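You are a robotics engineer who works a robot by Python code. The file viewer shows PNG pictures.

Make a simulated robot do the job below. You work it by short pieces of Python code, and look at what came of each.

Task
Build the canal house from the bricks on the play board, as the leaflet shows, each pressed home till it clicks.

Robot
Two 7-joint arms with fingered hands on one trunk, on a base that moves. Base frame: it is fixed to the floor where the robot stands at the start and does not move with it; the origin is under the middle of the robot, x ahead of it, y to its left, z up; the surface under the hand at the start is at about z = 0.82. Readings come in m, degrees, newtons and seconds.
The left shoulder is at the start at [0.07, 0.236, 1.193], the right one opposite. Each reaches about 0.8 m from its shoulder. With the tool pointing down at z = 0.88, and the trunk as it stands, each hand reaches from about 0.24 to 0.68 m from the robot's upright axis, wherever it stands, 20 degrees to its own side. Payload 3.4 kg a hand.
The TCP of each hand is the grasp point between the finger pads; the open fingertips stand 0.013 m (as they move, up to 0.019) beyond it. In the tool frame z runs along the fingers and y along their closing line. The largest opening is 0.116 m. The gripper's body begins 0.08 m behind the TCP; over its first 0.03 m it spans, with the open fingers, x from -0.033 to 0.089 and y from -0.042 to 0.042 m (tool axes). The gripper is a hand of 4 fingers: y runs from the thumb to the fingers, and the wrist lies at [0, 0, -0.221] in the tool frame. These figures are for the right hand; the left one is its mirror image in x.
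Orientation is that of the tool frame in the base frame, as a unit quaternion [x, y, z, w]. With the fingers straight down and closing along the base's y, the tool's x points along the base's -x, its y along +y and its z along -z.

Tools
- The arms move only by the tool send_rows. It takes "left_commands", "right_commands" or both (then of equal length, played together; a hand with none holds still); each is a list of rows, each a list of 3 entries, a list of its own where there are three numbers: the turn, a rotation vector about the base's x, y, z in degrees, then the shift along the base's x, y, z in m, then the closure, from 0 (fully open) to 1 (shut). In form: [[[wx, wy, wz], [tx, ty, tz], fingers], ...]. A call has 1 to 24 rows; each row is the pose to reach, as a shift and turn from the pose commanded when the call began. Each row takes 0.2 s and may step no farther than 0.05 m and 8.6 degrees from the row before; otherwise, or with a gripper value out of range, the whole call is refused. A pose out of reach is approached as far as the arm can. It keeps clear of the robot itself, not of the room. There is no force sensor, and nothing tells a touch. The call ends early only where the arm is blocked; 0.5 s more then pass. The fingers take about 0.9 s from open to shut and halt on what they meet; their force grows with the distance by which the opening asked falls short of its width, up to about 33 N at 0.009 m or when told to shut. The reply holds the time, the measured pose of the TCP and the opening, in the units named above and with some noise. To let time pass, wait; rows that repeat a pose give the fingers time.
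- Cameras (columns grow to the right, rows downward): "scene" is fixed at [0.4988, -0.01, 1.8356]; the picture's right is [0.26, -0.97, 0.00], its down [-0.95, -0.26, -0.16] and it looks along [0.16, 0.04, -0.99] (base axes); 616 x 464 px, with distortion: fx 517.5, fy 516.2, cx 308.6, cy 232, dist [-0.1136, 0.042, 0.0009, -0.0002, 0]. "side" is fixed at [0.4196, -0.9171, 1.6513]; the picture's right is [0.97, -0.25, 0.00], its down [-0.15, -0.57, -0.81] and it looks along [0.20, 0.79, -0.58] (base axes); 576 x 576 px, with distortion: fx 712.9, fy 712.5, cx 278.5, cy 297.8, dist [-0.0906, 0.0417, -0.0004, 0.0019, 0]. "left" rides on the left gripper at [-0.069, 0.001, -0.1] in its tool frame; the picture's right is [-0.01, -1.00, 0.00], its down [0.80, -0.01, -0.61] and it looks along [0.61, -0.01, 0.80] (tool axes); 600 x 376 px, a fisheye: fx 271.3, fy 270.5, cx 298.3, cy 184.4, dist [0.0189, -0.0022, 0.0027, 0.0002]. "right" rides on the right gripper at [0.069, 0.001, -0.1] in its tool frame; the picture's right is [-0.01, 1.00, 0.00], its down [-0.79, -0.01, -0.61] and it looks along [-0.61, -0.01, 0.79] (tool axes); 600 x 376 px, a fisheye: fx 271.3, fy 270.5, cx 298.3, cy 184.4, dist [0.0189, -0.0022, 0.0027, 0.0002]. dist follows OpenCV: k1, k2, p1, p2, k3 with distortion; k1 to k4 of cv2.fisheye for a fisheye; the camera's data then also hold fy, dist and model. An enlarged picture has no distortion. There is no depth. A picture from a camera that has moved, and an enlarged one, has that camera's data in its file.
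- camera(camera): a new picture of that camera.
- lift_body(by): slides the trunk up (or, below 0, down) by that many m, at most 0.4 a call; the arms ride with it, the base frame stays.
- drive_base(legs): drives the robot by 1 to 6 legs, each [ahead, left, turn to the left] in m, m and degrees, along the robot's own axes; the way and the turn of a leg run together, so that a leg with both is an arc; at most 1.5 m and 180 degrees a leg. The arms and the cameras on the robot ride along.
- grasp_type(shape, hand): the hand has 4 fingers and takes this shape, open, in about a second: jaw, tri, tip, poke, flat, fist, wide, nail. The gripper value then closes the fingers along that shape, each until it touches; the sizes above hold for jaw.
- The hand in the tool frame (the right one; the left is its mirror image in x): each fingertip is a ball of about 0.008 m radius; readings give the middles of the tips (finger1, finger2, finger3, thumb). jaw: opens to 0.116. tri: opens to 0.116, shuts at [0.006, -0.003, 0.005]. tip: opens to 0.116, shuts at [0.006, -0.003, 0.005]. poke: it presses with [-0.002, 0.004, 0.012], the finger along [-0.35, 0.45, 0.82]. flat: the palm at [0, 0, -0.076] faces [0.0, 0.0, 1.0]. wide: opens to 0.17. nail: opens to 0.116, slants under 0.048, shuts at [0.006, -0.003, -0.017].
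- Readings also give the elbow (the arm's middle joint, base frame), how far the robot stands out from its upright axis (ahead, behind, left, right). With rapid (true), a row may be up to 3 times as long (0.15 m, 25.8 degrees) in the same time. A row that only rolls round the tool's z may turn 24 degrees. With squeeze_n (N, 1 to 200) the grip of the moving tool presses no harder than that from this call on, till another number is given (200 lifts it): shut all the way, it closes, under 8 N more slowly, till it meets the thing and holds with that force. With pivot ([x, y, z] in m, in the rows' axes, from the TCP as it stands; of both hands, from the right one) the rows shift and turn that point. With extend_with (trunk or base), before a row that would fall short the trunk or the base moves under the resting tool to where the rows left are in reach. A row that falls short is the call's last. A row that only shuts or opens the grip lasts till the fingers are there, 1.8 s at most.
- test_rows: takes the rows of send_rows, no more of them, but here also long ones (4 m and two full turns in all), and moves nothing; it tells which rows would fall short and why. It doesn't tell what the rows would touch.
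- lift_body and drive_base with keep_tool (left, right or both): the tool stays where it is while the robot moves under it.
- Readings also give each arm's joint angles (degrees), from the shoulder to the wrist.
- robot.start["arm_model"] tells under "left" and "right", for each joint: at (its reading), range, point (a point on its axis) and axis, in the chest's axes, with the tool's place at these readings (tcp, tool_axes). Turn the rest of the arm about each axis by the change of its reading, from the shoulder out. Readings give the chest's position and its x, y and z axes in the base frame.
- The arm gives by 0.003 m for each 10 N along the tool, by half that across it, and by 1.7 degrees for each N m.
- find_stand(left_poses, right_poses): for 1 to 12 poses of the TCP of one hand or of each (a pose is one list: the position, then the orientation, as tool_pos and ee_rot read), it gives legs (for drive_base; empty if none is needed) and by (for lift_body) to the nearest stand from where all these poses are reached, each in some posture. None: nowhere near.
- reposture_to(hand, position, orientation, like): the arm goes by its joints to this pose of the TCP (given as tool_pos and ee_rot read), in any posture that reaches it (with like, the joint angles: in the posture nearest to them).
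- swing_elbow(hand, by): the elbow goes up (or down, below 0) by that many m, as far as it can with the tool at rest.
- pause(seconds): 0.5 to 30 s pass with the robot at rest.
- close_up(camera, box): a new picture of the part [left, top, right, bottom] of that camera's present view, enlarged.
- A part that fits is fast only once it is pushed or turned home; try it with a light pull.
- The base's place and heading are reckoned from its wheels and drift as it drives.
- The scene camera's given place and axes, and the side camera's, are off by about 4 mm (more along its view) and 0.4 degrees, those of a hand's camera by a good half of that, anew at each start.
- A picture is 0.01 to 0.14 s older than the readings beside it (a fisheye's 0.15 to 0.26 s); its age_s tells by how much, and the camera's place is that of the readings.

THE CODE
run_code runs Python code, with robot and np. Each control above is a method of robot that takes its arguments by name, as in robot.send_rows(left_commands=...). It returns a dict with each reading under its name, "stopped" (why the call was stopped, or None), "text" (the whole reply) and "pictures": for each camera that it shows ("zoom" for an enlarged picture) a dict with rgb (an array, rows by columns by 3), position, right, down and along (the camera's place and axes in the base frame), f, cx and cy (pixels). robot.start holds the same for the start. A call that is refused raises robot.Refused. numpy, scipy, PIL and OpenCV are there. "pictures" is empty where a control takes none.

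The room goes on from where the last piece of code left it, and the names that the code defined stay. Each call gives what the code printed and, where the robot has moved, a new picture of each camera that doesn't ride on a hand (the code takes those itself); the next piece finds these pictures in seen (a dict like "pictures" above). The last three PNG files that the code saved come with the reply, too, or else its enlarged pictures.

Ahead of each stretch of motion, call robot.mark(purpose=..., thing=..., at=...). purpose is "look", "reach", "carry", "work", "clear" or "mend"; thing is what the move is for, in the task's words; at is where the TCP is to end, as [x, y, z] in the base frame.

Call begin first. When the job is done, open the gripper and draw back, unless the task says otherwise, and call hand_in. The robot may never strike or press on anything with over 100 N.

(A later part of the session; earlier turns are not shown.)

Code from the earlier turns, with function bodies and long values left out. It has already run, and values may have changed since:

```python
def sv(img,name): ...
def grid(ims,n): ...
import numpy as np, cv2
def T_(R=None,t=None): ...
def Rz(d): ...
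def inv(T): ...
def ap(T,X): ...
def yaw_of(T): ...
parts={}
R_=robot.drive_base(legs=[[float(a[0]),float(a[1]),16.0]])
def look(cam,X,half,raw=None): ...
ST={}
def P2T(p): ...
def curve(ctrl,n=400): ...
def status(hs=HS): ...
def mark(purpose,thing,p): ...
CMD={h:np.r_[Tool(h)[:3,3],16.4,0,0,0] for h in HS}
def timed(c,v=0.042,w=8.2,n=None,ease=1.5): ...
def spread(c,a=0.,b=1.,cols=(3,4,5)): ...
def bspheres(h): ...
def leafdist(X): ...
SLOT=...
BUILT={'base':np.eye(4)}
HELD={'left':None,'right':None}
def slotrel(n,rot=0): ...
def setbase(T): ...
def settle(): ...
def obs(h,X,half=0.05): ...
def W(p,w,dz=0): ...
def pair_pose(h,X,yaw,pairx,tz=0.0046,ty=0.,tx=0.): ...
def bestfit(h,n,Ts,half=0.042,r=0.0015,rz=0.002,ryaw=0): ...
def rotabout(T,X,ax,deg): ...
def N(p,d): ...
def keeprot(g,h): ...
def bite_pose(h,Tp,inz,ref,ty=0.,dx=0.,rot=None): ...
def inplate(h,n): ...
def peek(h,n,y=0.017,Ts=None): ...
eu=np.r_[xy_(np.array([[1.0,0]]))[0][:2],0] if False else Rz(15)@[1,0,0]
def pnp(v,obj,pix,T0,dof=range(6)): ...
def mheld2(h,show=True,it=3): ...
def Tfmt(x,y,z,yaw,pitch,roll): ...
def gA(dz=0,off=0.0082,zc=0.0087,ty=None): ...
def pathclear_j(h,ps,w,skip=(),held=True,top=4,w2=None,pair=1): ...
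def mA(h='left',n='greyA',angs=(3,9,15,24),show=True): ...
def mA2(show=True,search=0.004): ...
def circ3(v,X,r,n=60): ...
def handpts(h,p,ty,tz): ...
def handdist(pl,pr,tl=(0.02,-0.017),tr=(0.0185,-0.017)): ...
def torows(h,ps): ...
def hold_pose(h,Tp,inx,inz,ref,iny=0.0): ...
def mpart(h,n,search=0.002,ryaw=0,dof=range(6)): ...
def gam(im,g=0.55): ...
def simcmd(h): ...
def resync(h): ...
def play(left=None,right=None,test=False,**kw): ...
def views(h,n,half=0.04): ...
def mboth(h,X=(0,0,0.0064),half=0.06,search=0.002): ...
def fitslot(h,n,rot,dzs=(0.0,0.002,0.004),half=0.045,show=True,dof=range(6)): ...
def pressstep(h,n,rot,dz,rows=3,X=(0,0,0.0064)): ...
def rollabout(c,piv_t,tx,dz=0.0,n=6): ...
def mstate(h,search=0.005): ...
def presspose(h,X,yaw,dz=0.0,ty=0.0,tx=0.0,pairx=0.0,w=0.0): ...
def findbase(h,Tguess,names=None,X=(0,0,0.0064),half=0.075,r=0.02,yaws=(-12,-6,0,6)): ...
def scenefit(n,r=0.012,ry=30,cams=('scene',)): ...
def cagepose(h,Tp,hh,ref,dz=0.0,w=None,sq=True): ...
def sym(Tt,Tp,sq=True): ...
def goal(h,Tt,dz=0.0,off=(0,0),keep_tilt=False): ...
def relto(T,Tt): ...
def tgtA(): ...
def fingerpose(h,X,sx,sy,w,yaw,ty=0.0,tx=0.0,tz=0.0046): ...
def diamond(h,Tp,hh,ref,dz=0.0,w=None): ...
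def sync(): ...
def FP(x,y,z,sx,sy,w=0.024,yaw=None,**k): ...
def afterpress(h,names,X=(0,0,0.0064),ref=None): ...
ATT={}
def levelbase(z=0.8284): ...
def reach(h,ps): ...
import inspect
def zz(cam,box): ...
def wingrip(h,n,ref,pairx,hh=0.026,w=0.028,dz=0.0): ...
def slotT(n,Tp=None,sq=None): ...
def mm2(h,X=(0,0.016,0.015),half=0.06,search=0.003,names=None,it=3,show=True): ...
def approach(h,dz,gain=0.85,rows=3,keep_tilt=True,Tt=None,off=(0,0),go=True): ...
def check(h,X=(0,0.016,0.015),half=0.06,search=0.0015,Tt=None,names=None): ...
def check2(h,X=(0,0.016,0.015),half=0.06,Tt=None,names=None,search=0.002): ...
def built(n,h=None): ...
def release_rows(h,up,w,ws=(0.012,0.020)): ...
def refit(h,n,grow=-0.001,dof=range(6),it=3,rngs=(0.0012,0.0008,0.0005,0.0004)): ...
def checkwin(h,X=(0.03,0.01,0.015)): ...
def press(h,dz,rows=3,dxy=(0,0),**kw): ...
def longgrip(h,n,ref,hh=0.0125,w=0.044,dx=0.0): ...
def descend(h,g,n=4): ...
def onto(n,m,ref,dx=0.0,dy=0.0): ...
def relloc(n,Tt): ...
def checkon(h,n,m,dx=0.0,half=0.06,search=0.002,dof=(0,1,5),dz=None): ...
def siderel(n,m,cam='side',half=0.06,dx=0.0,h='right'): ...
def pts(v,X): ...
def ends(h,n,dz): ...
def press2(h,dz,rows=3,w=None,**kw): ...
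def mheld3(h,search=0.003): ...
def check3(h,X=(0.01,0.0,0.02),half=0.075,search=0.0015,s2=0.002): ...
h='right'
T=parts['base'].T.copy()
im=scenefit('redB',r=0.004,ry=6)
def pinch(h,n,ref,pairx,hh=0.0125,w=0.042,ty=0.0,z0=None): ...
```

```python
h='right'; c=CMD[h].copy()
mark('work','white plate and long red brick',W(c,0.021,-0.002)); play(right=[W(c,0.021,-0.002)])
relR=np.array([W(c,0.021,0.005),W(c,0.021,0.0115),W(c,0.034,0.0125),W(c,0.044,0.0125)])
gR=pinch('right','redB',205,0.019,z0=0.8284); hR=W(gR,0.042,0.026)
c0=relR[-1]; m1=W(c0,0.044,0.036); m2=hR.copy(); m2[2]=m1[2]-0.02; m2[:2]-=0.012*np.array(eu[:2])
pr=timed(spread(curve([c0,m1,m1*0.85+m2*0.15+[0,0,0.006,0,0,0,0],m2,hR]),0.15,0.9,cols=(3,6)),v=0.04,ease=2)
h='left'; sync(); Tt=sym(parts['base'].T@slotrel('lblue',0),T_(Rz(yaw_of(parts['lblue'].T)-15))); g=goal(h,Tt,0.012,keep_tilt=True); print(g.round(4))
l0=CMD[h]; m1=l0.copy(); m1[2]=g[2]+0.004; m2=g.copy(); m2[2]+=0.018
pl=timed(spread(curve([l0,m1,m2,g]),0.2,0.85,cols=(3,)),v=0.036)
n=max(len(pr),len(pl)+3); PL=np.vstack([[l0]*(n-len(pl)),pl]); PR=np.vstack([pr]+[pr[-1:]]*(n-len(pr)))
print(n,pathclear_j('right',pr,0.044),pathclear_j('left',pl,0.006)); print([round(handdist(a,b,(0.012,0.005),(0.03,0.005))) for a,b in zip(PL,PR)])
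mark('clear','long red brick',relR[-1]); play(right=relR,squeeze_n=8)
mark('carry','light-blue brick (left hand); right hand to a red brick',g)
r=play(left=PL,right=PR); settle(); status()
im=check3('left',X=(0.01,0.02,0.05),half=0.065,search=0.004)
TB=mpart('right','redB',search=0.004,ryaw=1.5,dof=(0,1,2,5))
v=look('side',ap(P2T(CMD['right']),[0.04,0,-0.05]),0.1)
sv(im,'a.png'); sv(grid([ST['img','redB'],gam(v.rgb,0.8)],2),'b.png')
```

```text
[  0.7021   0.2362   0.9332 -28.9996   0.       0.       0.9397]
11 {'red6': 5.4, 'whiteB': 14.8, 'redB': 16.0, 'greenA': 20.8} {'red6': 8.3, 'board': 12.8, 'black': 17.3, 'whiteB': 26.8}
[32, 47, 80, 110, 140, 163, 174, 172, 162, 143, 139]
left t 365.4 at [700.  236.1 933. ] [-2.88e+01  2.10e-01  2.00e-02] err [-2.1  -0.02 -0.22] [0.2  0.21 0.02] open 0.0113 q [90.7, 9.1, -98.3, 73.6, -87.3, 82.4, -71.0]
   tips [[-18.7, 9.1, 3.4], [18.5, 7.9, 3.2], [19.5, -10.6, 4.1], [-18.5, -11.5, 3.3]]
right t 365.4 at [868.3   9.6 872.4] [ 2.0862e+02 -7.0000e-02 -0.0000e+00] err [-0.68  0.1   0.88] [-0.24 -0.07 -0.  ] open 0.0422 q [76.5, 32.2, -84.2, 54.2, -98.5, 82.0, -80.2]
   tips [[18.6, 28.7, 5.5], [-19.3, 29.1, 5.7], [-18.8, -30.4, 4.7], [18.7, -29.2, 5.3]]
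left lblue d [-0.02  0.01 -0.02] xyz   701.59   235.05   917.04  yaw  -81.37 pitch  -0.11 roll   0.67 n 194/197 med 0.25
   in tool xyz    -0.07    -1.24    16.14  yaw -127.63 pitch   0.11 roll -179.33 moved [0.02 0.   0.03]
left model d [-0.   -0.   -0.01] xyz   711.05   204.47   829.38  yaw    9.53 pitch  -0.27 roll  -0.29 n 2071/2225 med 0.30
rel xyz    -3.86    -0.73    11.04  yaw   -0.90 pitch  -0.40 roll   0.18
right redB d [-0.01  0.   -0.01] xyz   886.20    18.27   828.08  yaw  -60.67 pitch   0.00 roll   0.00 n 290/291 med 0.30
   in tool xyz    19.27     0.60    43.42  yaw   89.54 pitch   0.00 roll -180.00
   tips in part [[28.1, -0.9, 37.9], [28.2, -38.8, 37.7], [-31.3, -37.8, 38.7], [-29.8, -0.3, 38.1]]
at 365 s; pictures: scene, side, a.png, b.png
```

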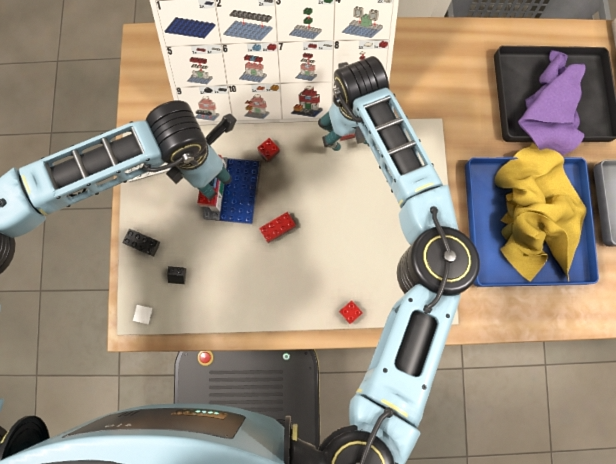

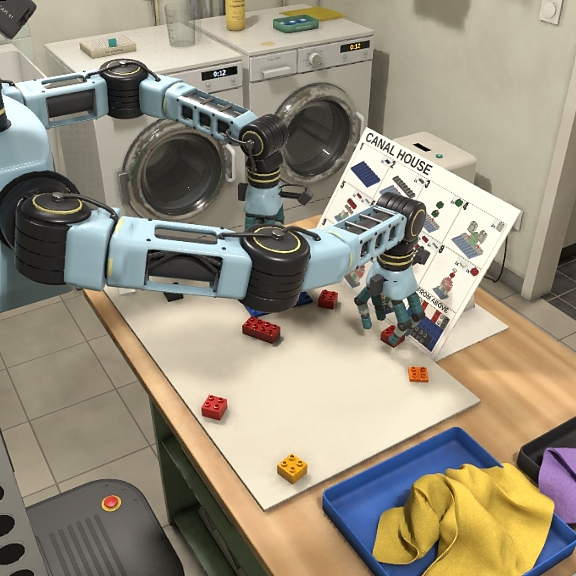

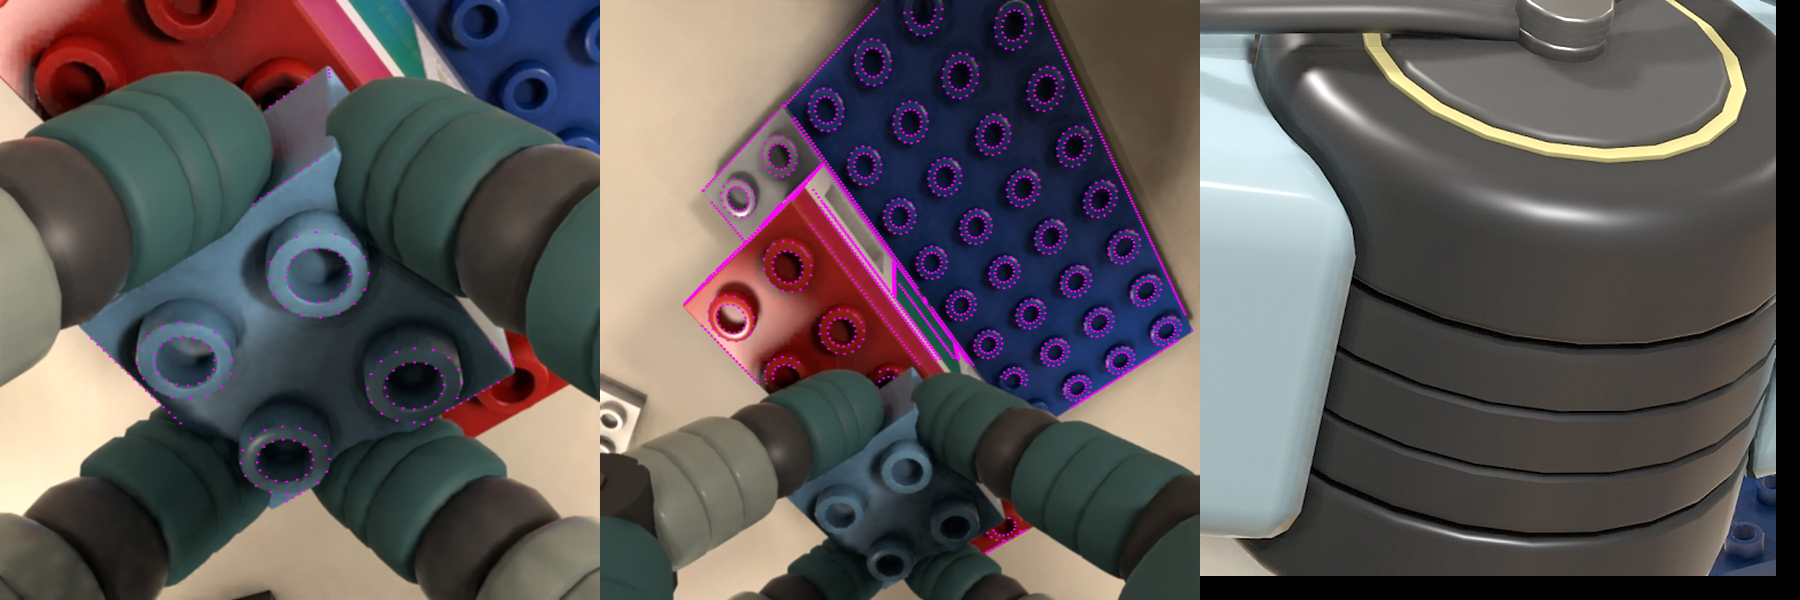

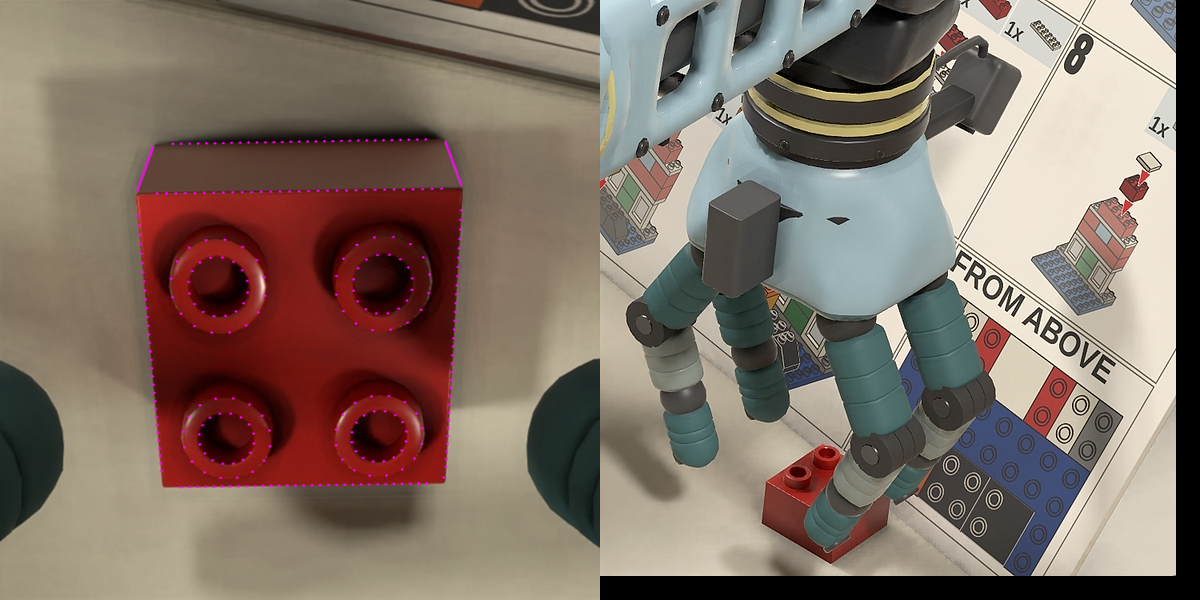

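```python
pl=approach('left',0.0062,gain=0.85,go=False)
gR=pinch('right','redB',205,0.019,hh=0.0125); print(gR.round(4),pathclear_j('right',gR,0.042))
pr=np.vstack([descend('right',gR)]+[W(gR,w) for w in(0.036,0.031,0.026,0.026)])
r=play(left=pl,right=pr,squeeze_n=8); settle(); status()
im=check3('left',X=(0.01,0.02,0.05),half=0.065)
TB=mpart('right','redB',search=0.003,ryaw=3)
sv(grid([im[:,:1200],ST['img','redB']],2)[:,:1800],'a.png')
```

```text
[8.696000e-01 9.000000e-03 8.452000e-01 2.093252e+02 0.000000e+00
 0.000000e+00 6.379000e-01] {'board': 2.7, 'redB': 5.3, 'leaflet': 10.7, 'orange': 32.2}
left t 369.1 at [704.3 237.4 928.3] [-28.26   0.32   0.12] err [-0.96  0.12 -0.06] [-0.15  0.32  0.12] open 0.0113 q [90.2, 8.5, -98.5, 71.8, -87.4, 82.2, -71.6]
   tips [[-18.7, 9.1, 3.4], [18.5, 7.9, 3.2], [19.5, -10.6, 4.1], [-18.5, -11.5, 3.3]]
right t 369.1 at [869.5   9.3 844.8] [ 2.0906e+02 -5.0000e-02 -1.4000e-01] err [-0.13  0.29 -0.42] [-0.27 -0.05 -0.14] open 0.0259 q [74.2, 30.3, -84.7, 50.6, -98.9, 79.1, -82.2]
   tips [[19.3, 22.5, 4.8], [-19.5, 14.9, 2.6], [-18.8, -14.5, 2.8], [18.9, -21.9, 4.0]]
left lblue d [ 0.  0. -0.] xyz   704.91   236.21   912.32  yaw  -80.54 pitch  -0.15 roll   0.99 n 194/197 med 0.27
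   in tool xyz    -0.15    -1.14    16.03  yaw -127.56 pitch   0.15 roll -179.01 moved [0.01 0.   0.01]
left model d [-0. -0.  0.] xyz   709.96   203.93   828.57  yaw    9.89 pitch  -0.36 roll  -0.31 n 2006/2143 med 0.26
rel xyz     1.09     0.22     7.12  yaw   -0.43 pitch  -0.63 roll   0.15
right redB d [ 0.01  0.01 -0.  ] xyz   885.87    18.16   827.88  yaw  -60.93 pitch   0.27 roll   0.07 n 277/279 med 0.23
   in tool xyz    18.66    -0.07    17.30  yaw   90.26 pitch  -0.27 roll -179.93
   tips in part [[22.5, 0.8, 12.6], [15.1, -38.1, 14.8], [-14.3, -37.5, 14.5], [-21.9, 0.2, 13.2]]
at 369 s; pictures: scene, side, a.png
```

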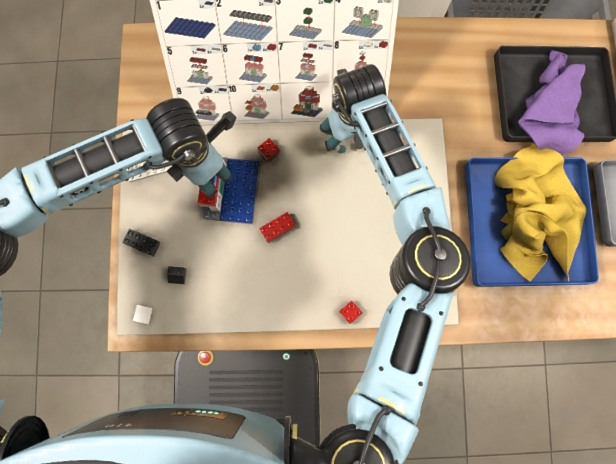

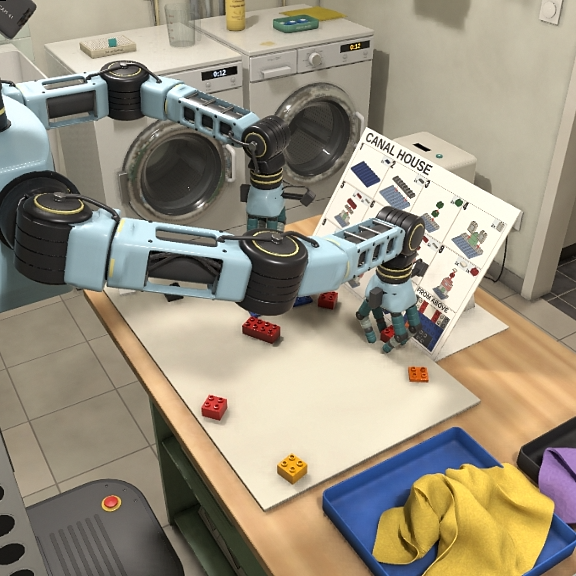

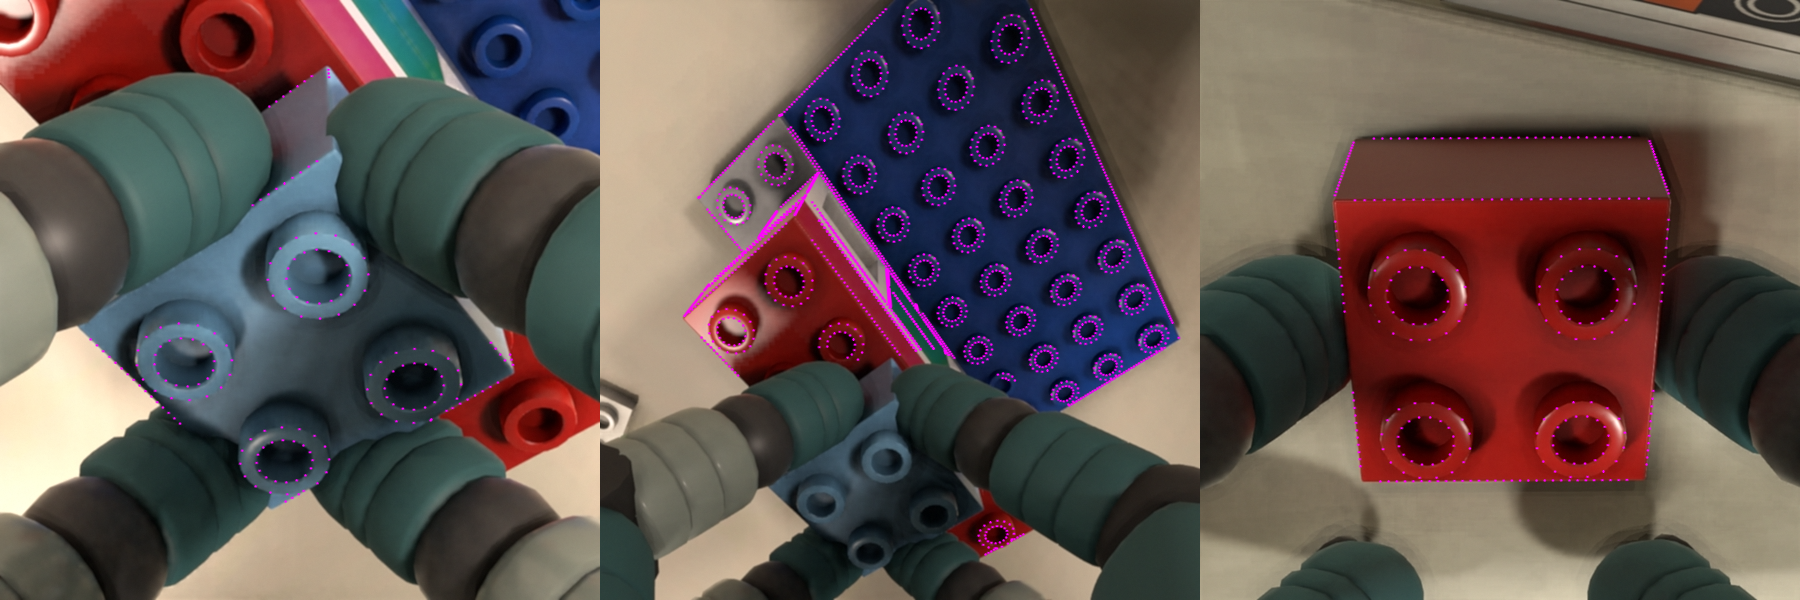

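```python
HELD['right']=('redB',inv(P2T(CMD['right']))@parts['redB'].T)
h='left'; approach(h,0.0015,gain=0.6,rows=3)
sv(check3('left',X=(0.01,0.02,0.05),half=0.065)[:,:1200],'a.png')
```

```text
left t 370.9 at [703.7 237.  925.5] [-27.84   0.3    0.17] err [-1.03 -0.01  2.74] [-0.16  0.3   0.17] open 0.0116 q [89.7, 8.0, -98.7, 71.2, -87.6, 82.0, -71.2]
   tips [[-18.7, 9.1, 3.4], [18.5, 7.9, 3.2], [19.5, -10.6, 4.1], [-18.5, -11.5, 3.3]]
left lblue d [-0.01  0.01 -0.02] xyz   704.29   236.01   907.19  yaw  -80.27 pitch  -0.30 roll   0.73 n 192/200 med 0.29
   in tool xyz    -0.10    -1.10    15.54  yaw -127.41 pitch   0.30 roll -179.27 moved [-0.    0.01  0.04]
left model d [ 0. -0. -0.] xyz   710.10   204.37   826.63  yaw    9.80 pitch  -0.38 roll  -0.38 n 1976/2100 med 0.27
rel xyz     0.20    -0.37     3.97  yaw   -0.07 pitch  -0.34 roll   0.07
at 371 s; pictures: scene, side, a.png
```

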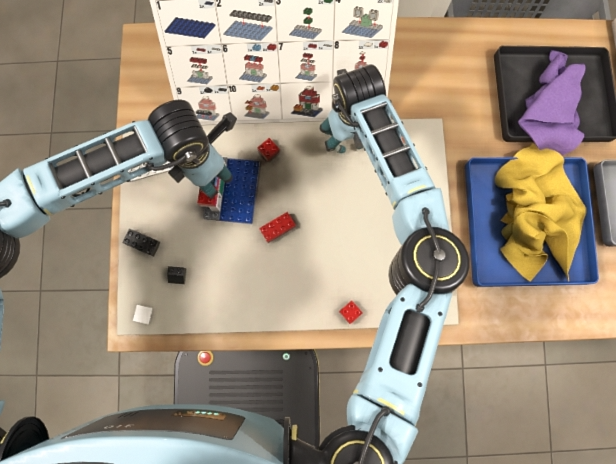

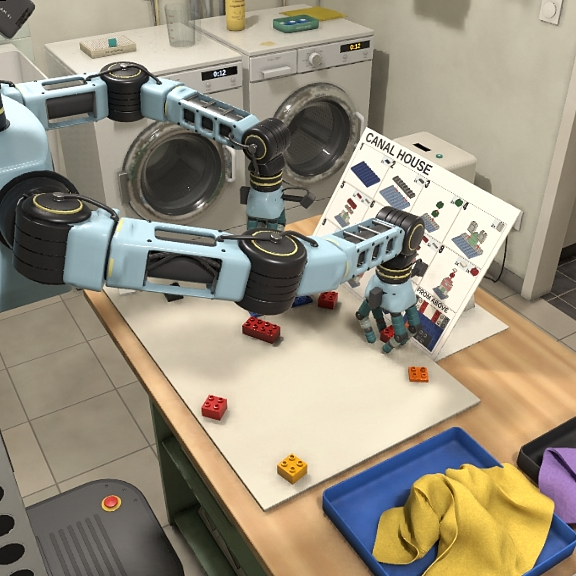

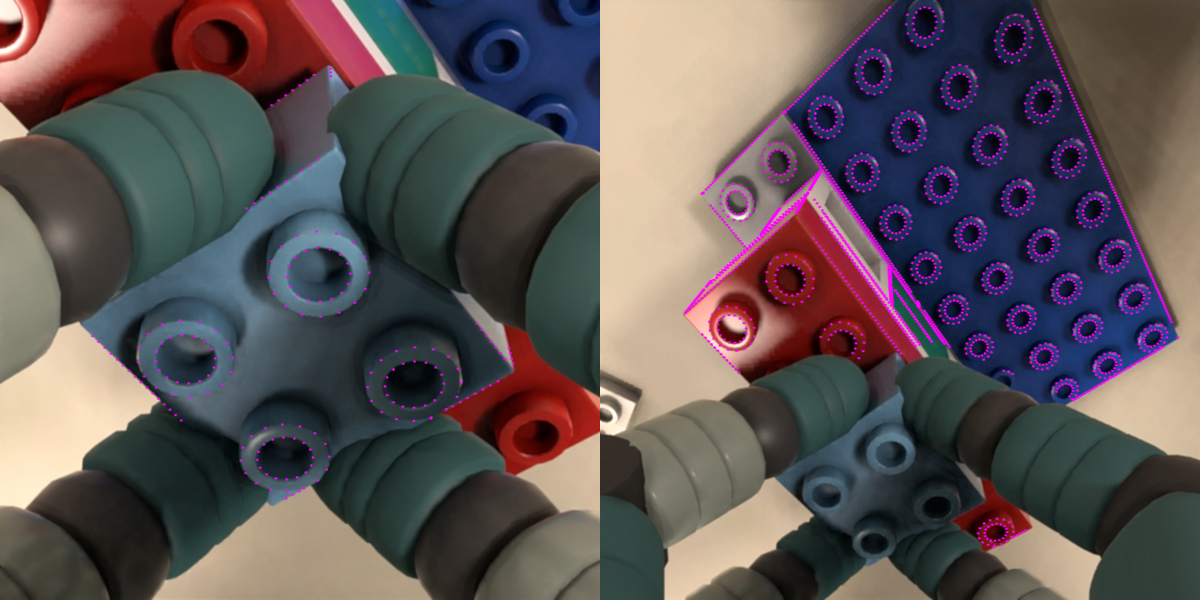

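```python
h='left'; mark('work','light-blue brick',W(CMD[h],0.003,-0.010))
def press3(h,dz,rows=4,w=None,**kw):
    press2(h,dz,rows,w,**kw); T=parts['base'].T.copy(); T[2,3]=0.8284-(R_[h+'_tool_pos'][2]-CMD[h][2]); setbase(T)
press3(h,0.010,rows=4,w=0.003,squeeze_n=16)
sv(check3('left',X=(0.01,0.02,0.05),half=0.065,search=0.003,s2=0.003)[:,:1200],'a.png')
```

```text
left t 373.0 at [702.2 237.1 921.3] [-27.83   0.41   0.15] err [-2.52  0.03  8.57] [-0.15  0.41  0.15] open 0.012 q [89.1, 7.6, -98.9, 70.2, -87.8, 81.6, -71.8]
   tips [[-19.2, 8.2, 2.5], [18.4, 8.8, 2.4], [19.1, -9.7, 2.8], [-20.0, -9.2, 3.0]]
left lblue d [-0.04  0.04 -0.07] xyz   704.07   235.86   897.93  yaw  -80.19 pitch  -0.49 roll   0.27 n 183/188 med 0.29
   in tool xyz     0.03    -1.33    14.79  yaw -127.49 pitch   0.49 roll -179.73 moved [-0.01 -0.02 -0.06]
left model d [-0.   -0.   -0.01] xyz   709.86   204.23   820.68  yaw    9.80 pitch  -0.31 roll  -0.32 n 1958/2083 med 0.26
rel xyz     0.10    -0.28     0.63  yaw    0.01 pitch   0.05 roll  -0.17
at 373 s; pictures: scene, side, a.png
```

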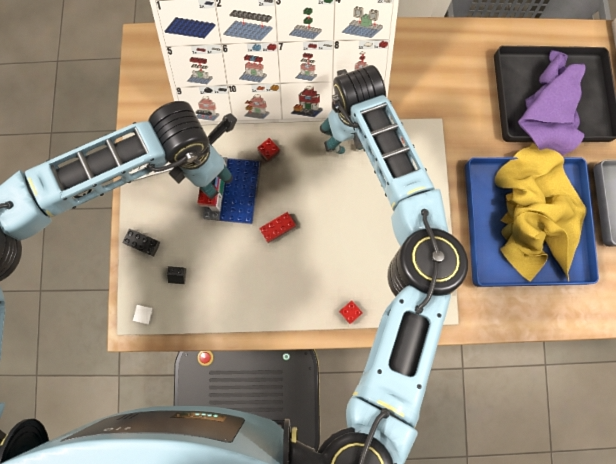

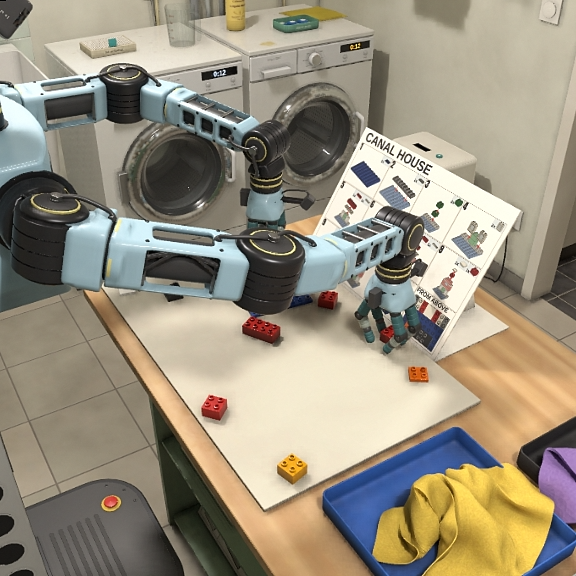

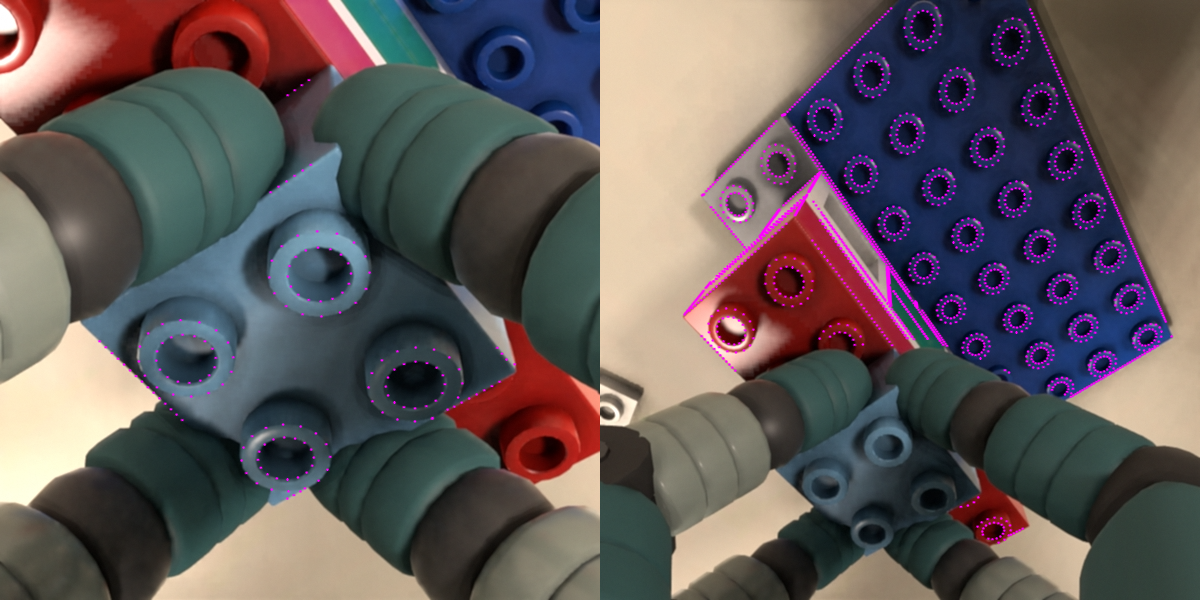

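```python
built('lblue','left'); levelbase(); T=parts['base'].T.copy(); T[:2,3]=[0.7080,0.2042]; setbase(T)
for ref in(-34,56):
    gL=pinch('left','redA',ref,0.019,z0=0.8284); print(gL.round(4),pathclear_j('left',gL,0.042),round(handdist(gL,CMD['right'],(0.029,0.005),(0.022,0.005))),reach('left',[W(CMD['left'],0.042,0.03),W(gL,0.042,0.08),W(gL,0.042,0.03),gL]))
```

```text
[  0.8216   0.1472   0.8455 -33.9621   0.       0.       0.6379] {'board': 3.0, 'redA': 5.3, 'leaflet': 11.0, 'base': 28.4} 22 left hand would fall short: row 2, 3, 4 (row 2: joint 2 at its end (1 is at the shoulder); short by 0.067 m and 3.0 degrees; no clear posture reaches the last pose from here; it does with the base 0.2 m ahead and 0.0 to the left; 
[ 0.8164  0.1736  0.8455 56.0379  0.      0.      0.6379] {'base': -1.0, 'board': 3.0, 'redA': 5.3, 'leaflet': 9.9} 49 left hand would fall short: row 2, 3, 4 (row 2: joint 2 at its end (1 is at the shoulder); short by 0.049 m and 31.0 degrees; no clear posture reaches the last pose from here; it does with the base 0.071 m ahead and -0.071 to the
at 373 s; pictures: scene, side
```

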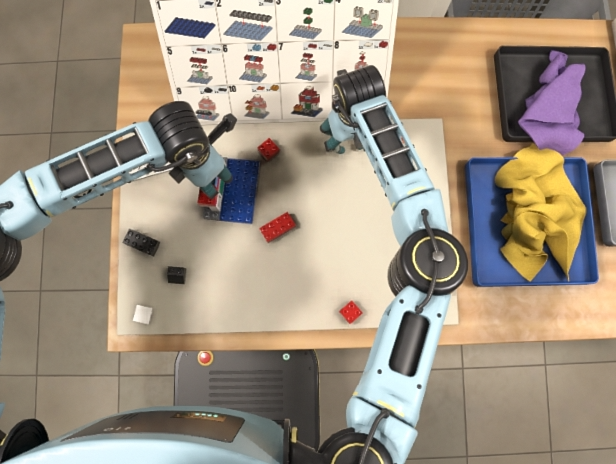

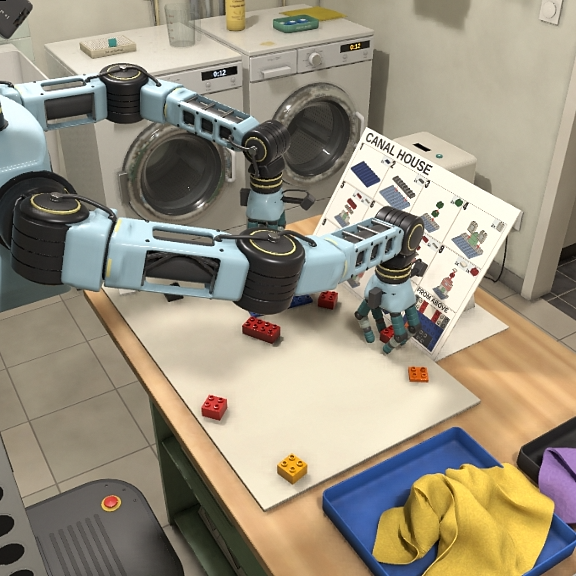

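```python
def reachfull(h,ps): return robot.test_rows(**{h+'_commands':torows(h,np.array(ps,float))})['text'].split('\n')[0][:420]
for ref in(-44,136):
    gL=longgrip('left','red4',ref); print(gL.round(4),pathclear_j('left',gL,0.044),reachfull('left',[W(CMD['left'],0.042,0.03),W(gL,0.042,0.08),W(gL,0.042,0.03),gL]))
for ref in(-59,121):
    q=cagepose('left',parts['whiteA'].T,0.019,ref,0,0.028,sq=False); print(q.round(4),pathclear_j('left',q,0.028),reachfull('left',[W(CMD['left'],0.042,0.03),W(q,0.042,0.08),W(q,0.042,0.03),W(q,0.03,-0.012)]))
print(np.round(robot.start['arm_model']['left']['range']))
```

```text
[  0.658    0.0972   0.8453 -43.732    0.       0.       0.6207] {'board': 2.8, 'red4': 6.3, 'base': 9.0, 'whiteB': 59.0} every row is in reach
[6.58000e-01 9.72000e-02 8.45300e-01 1.36268e+02 0.00000e+00 0.00000e+00
 6.20700e-01] {'board': 2.8, 'red4': 6.3, 'base': 9.0, 'whiteB': 59.0} every row is in reach
[  0.7085   0.3789   0.8518 -58.7781   0.       0.       0.7586] {'whiteA': 4.9, 'board': 9.3, 'red6': 54.3, 'lblue': 54.7} every row is in reach
[  0.7085   0.3789   0.8518 121.2219   0.       0.       0.7586] {'whiteA': 4.9, 'board': 9.3, 'leaflet': 67.3, 'lblue': 73.9} every row is in reach
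[[ -66.  170.]
 [ -23.  147.]
 [-147.  147.]
 [   2.  144.]
 [-164.  164.]
 [-115.  115.]
 [-172.  172.]]
at 373 s; pictures: scene, side
```

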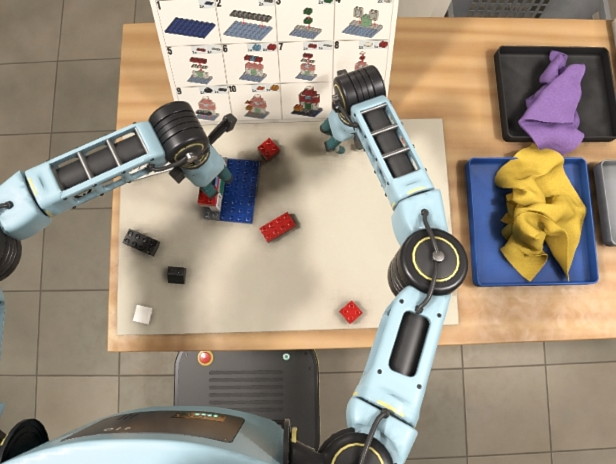

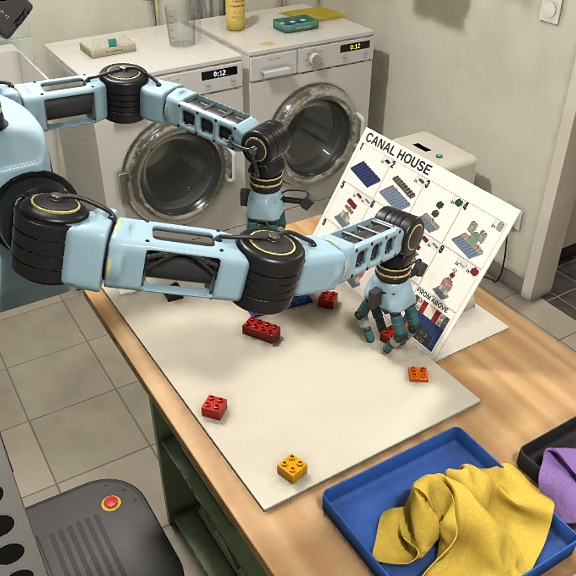

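```python
h='left'; relL=release_rows(h,0.008,0.026)
gL=longgrip('left','red4',-44); hL=W(gL,0.044,0.026)
c0=relL[-1]; m1=W(c0,0.026,0.036); m2=hL.copy(); m2[2]=m1[2]-0.004
pl=timed(spread(curve([c0,m1,m1*0.75+m2*0.25+[0,0,0.006,0,0,0,0],m2,hL]),0.25,0.85,cols=(3,6)),v=0.038)
print(len(pl),pathclear_j(h,pl[:3],0.026),pathclear_j(h,pl[3:],0.044))
mark('clear','light-blue brick',relL[-1]); play(left=relL,squeeze_n=8)
mark('reach','2x4 red brick',hL); r=play(left=pl); settle(); status([h])
TA=mpart('left','red4',search=0.004,ryaw=1.5,dof=(0,1,2,5))
X=ap(parts['base'].T,[0,0.02,0.05]); v1=look('side',X,0.08); v2=look('scene',X,0.08)
sv(grid([ST['img','red4'],gam(v1.rgb,0.7),gam(v2.rgb,0.7)],3),'a.png')
```

```text
8 {'lblue': 2.8, 'red6': 10.6, 'whiteB': 29.6, 'winB': 36.4} {'red4': 15.2, 'base': 25.2, 'board': 28.8, 'lblue': 34.9}
left t 377.5 at [655.8  94.7 868. ] [-43.86   0.08  -0.19] err [-2.22 -2.51 -3.3 ] [-0.13  0.08 -0.19] open 0.0423 q [84.0, -11.8, -103.4, 64.9, -90.3, 76.5, -72.8]
   tips [[-19.1, 29.2, 4.1], [19.0, 30.7, 4.6], [19.3, -29.7, 4.9], [-19.0, -30.2, 5.4]]
left red4 d [ 0.01  0.04 -0.1 ] xyz   659.58    98.37   832.05  yaw  -43.47 pitch   0.00 roll   0.00 n 483/487 med 0.45
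   in tool xyz    -0.35     1.94    39.25  yaw  179.73 pitch   0.00 roll 180.00
   tips in part [[18.9, 27.2, 35.2], [-19.2, 28.8, 34.7], [-19.8, -31.6, 34.4], [18.5, -32.2, 33.9]]
at 378 s; pictures: scene, side, a.png
```

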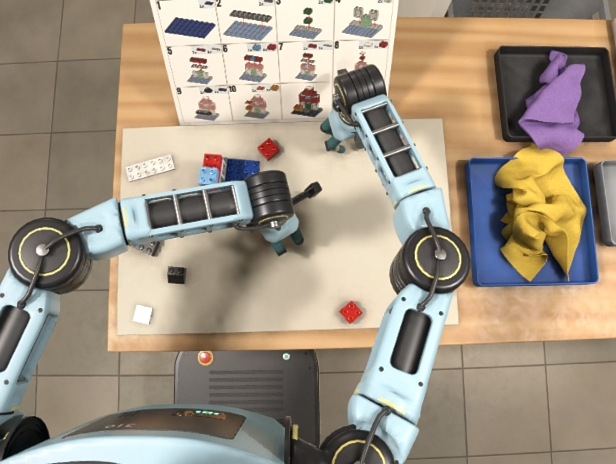

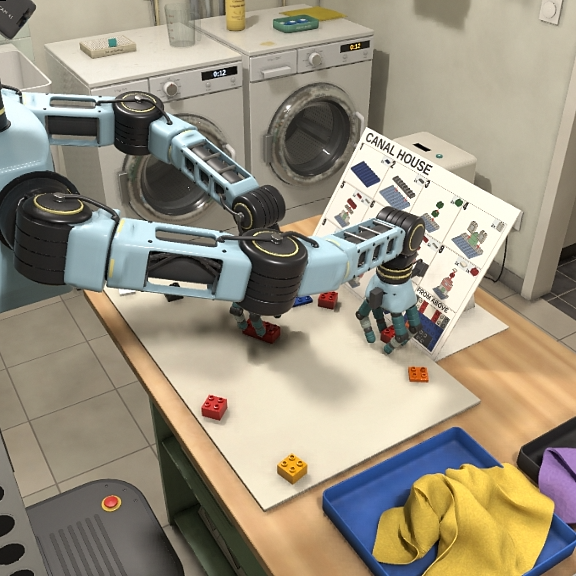

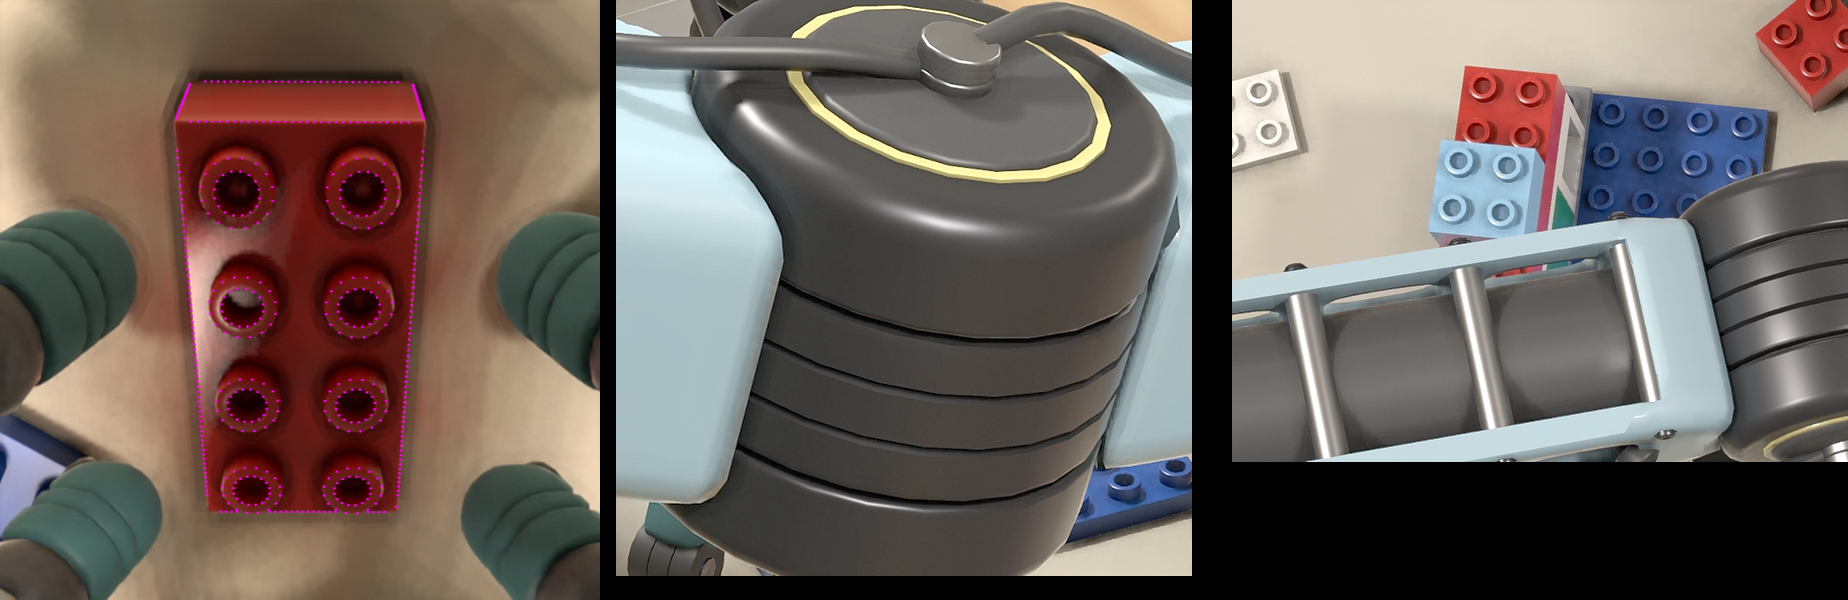

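```python
h='left'; gL=longgrip('left','red4',-44,hh=0.0115); gL[:2]=CMD[h][:2]+0.8*(gL[:2]-CMD[h][:2]); print(gL.round(4))
pl=np.vstack([descend('left',gL)]+[W(gL,w) for w in(0.036,0.031,0.026,0.026)])
r=play(left=pl,squeeze_n=8); settle(); status([h])
TA=mpart('left','red4',search=0.003,ryaw=1.5)
sv(ST['img','red4'],'a.png')
```

```text
[  0.6593   0.0981   0.8483 -43.4664   0.       0.       0.6207]
left t 380.3 at [657.1  98.  846.9] [-43.32   0.15  -0.17] err [-2.2  -0.11 -1.47] [ 0.14  0.15 -0.17] open 0.0311 q [81.7, -12.4, -105.0, 62.9, -91.3, 74.6, -73.2]
   tips [[-19.3, 20.6, 3.5], [18.9, 22.7, 4.0], [19.4, -22.4, 3.5], [-18.6, -23.1, 4.1]]
left red4 d [ 0.01  0.01 -0.03] xyz   660.17    96.65   830.86  yaw  -45.51 pitch  -0.87 roll  -0.09 n 452/454 med 0.35
   in tool xyz    -1.69    -0.45    17.49  yaw -177.96 pitch   0.87 roll 179.91
   tips in part [[17.1, 21.6, 13.8], [-21.2, 22.4, 13.8], [-20.1, -22.7, 14.3], [17.9, -22.1, 13.1]]
at 380 s; pictures: scene, side, a.png
```

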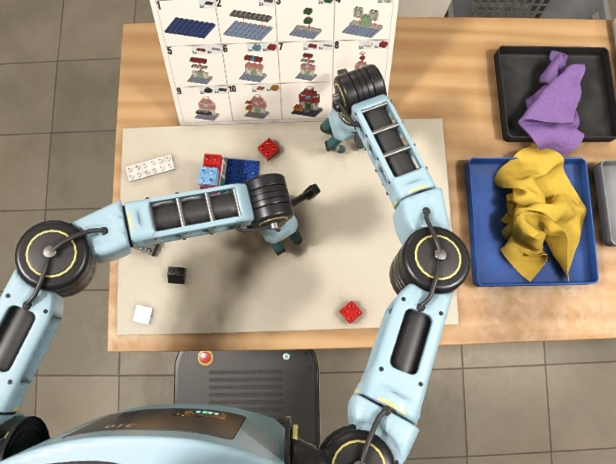

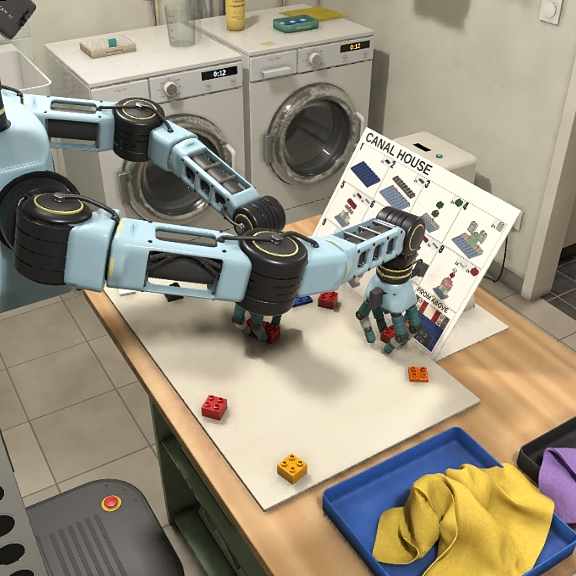

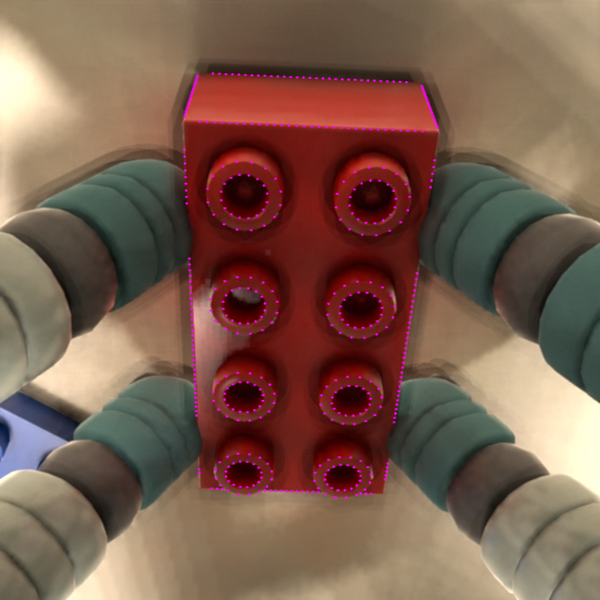

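```python
HELD['left']=('red4',inv(P2T(CMD['left']))@parts['red4'].T)
h='left'; parts['whiteA'].T[2,3]=0.8288
Tt=onto('red4','whiteA',yaw_of(parts['red4'].T)); gl=goal(h,Tt,0.018,keep_tilt=True); ax=-P2T(gl)[:3,0]; gl[:3]-=0.045*ax; print(gl.round(4),ax.round(2))
l0=CMD[h]; a=l0.copy(); a[2]=0.888; a[:2]+=[-0.008,0.0]; b=a.copy(); b[:2]=[0.565,0.17]; b[2]=0.895; c=b.copy(); c[:2]=[0.565,0.30]; d=gl.copy(); d[2]=0.892; d[:2]+=[-0.02,0]
pl=timed(spread(curve([l0,a,b,c,d,gl]),0.1,0.9,cols=(3,)),v=0.044,ease=2)
h='right'; sync(); Tt=sym(parts['base'].T@slotrel('redB',0),T_(Rz(yaw_of(parts['redB'].T)-19))); g=goal(h,Tt,0.012,off=(-0.006,0),keep_tilt=True); print(g.round(4))
r0=CMD[h]; m1=r0.copy(); m1[2]=0.93; m1[:2]-=0.01*np.array(eu[:2]); m2=g.copy(); m2[2]+=0.022; m2[:2]+=[-0.015,-0.06]; m3=g.copy(); m3[2]+=0.015; m3[:2]+=[-0.008,0]
pr=timed(spread(curve([r0,m1,m2,m3,g]),0.15,0.8,cols=(3,)),v=0.04,ease=2)
n=max(len(pl),len(pr)+5); PL=np.vstack([pl]+[pl[-1:]]*(n-len(pl))); PR=np.vstack([[r0]*(n-len(pr)),pr])
print(n,len(pl),len(pr),pathclear_j('left',pl,0.028),pathclear_j('right',pr,0.028)); print([round(handdist(a,b,(0.022,0.005),(0.022,0.005))) for a,b in zip(PL,PR)])
print(play(left=PL,right=PR,test=True)[:200])
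```

```text
[  0.6833   0.4182   0.8707 -56.7333   0.       0.       0.7759] [ 0.55 -0.84 -0.  ]
[  0.6467   0.2259   0.9345 190.059    0.       0.       0.7759]
17 12 12 {'board': 11.5, 'whiteA': 13.7, 'base': 19.0, 'black': 24.0} {'lblue': 6.6, 'red6': 7.7, 'board': 8.3, 'leaflet': 11.9}
[85, 109, 151, 186, 216, 241, 255, 240, 221, 205, 187, 164, 144, 127, 105, 80, 75]
every row is in reach
left fingertips at the last pose, as now bent (base frame): [[0.709, 0.413, 0.866], [0.69, 0.446, 0.866], [0.653, 0.421, 0.866], [0.673, 0.389, 0.866]]
right fingertips at the la
at 380 s; pictures: scene, side
```

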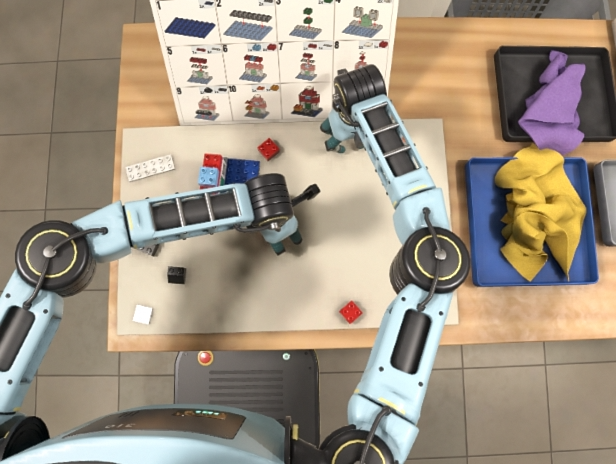

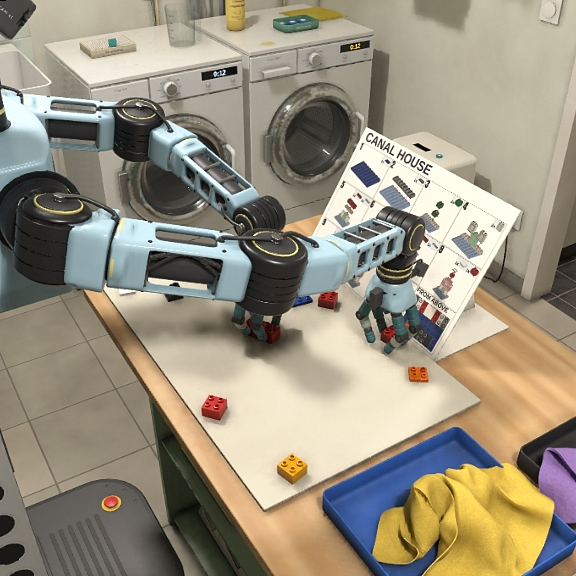

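```python
def lagged(p0,ps,tau=0.16,sub=4):
    P=np.vstack([p0,ps,ps[-1],ps[-1]]); x=P[0].copy(); out=[]
    for i in range(len(P)-1):
        for k in range(sub):
            u=P[i]+(P[i+1]-P[i])*(k+1)/sub; x=x+(u-x)*(1-np.exp(-0.2/sub/tau))
            if k%2: out.append(x.copy())
    return np.array(out)
print(pathclear_j('left',lagged(l0,pl)[3:],0.028),pathclear_j('right',lagged(r0,pr)[3:],0.028))
cl=pathclear_j('right',lagged(r0,pr)[3:],0.028); assert cl.get('lblue',99)>4.5
mark('carry','red brick (right hand); 2x4 red brick toward the white plate (left hand)',g)
r=play(left=PL,right=PR); settle(); status()
sv(check3('right',X=(-0.01,0.02,0.06),half=0.065,search=0.004,s2=0.003),'a.png')
```

```text
{'whiteA': 14.1, 'board': 22.0, 'black': 23.8, 'base': 23.9} {'lblue': 6.9, 'red6': 8.2, 'board': 21.1, 'leaflet': 21.6}
left t 385.5 at [684.1 415.1 868.9] [-5.666e+01  2.600e-01  5.000e-02] err [ 0.86 -3.04 -1.78] [0.08 0.26 0.05] open 0.0311 q [88.0, 32.0, -106.0, 78.3, -88.4, 73.0, -116.7]
   tips [[-19.3, 20.6, 3.5], [19.6, 21.5, 4.2], [19.4, -22.4, 3.5], [-18.6, -23.1, 4.1]]
right t 385.5 at [645.1 223.9 934.8] [ 1.896e+02 -8.000e-02 -1.800e-01] err [-1.7  -2.07  0.3 ] [-0.46 -0.08 -0.18] open 0.0259 q [80.5, 17.0, -85.8, 91.9, -99.2, 91.4, -8.9]
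   tips [[19.0, 23.4, 5.9], [-19.3, 19.2, 3.7], [-19.0, -19.2, 4.6], [18.8, -22.7, 5.1]]
right redB d [0.   0.01 0.  ] xyz   665.18   229.17   916.75  yaw  -80.19 pitch   0.29 roll  -0.12 n 284/289 med 0.28
   in tool xyz    18.72     0.04    17.75  yaw   90.25 pitch  -0.29 roll 179.88 moved [-0.01 -0.03  0.05]
right model d [ 0. -0.  0.] xyz   710.04   206.04   827.94  yaw   10.08 pitch  -0.08 roll   0.11 n 1374/1403 med 0.27
rel xyz    -8.00    -1.22    12.01  yaw   -0.27 pitch   0.20 roll   0.18
at 386 s; pictures: scene, side, a.png
```

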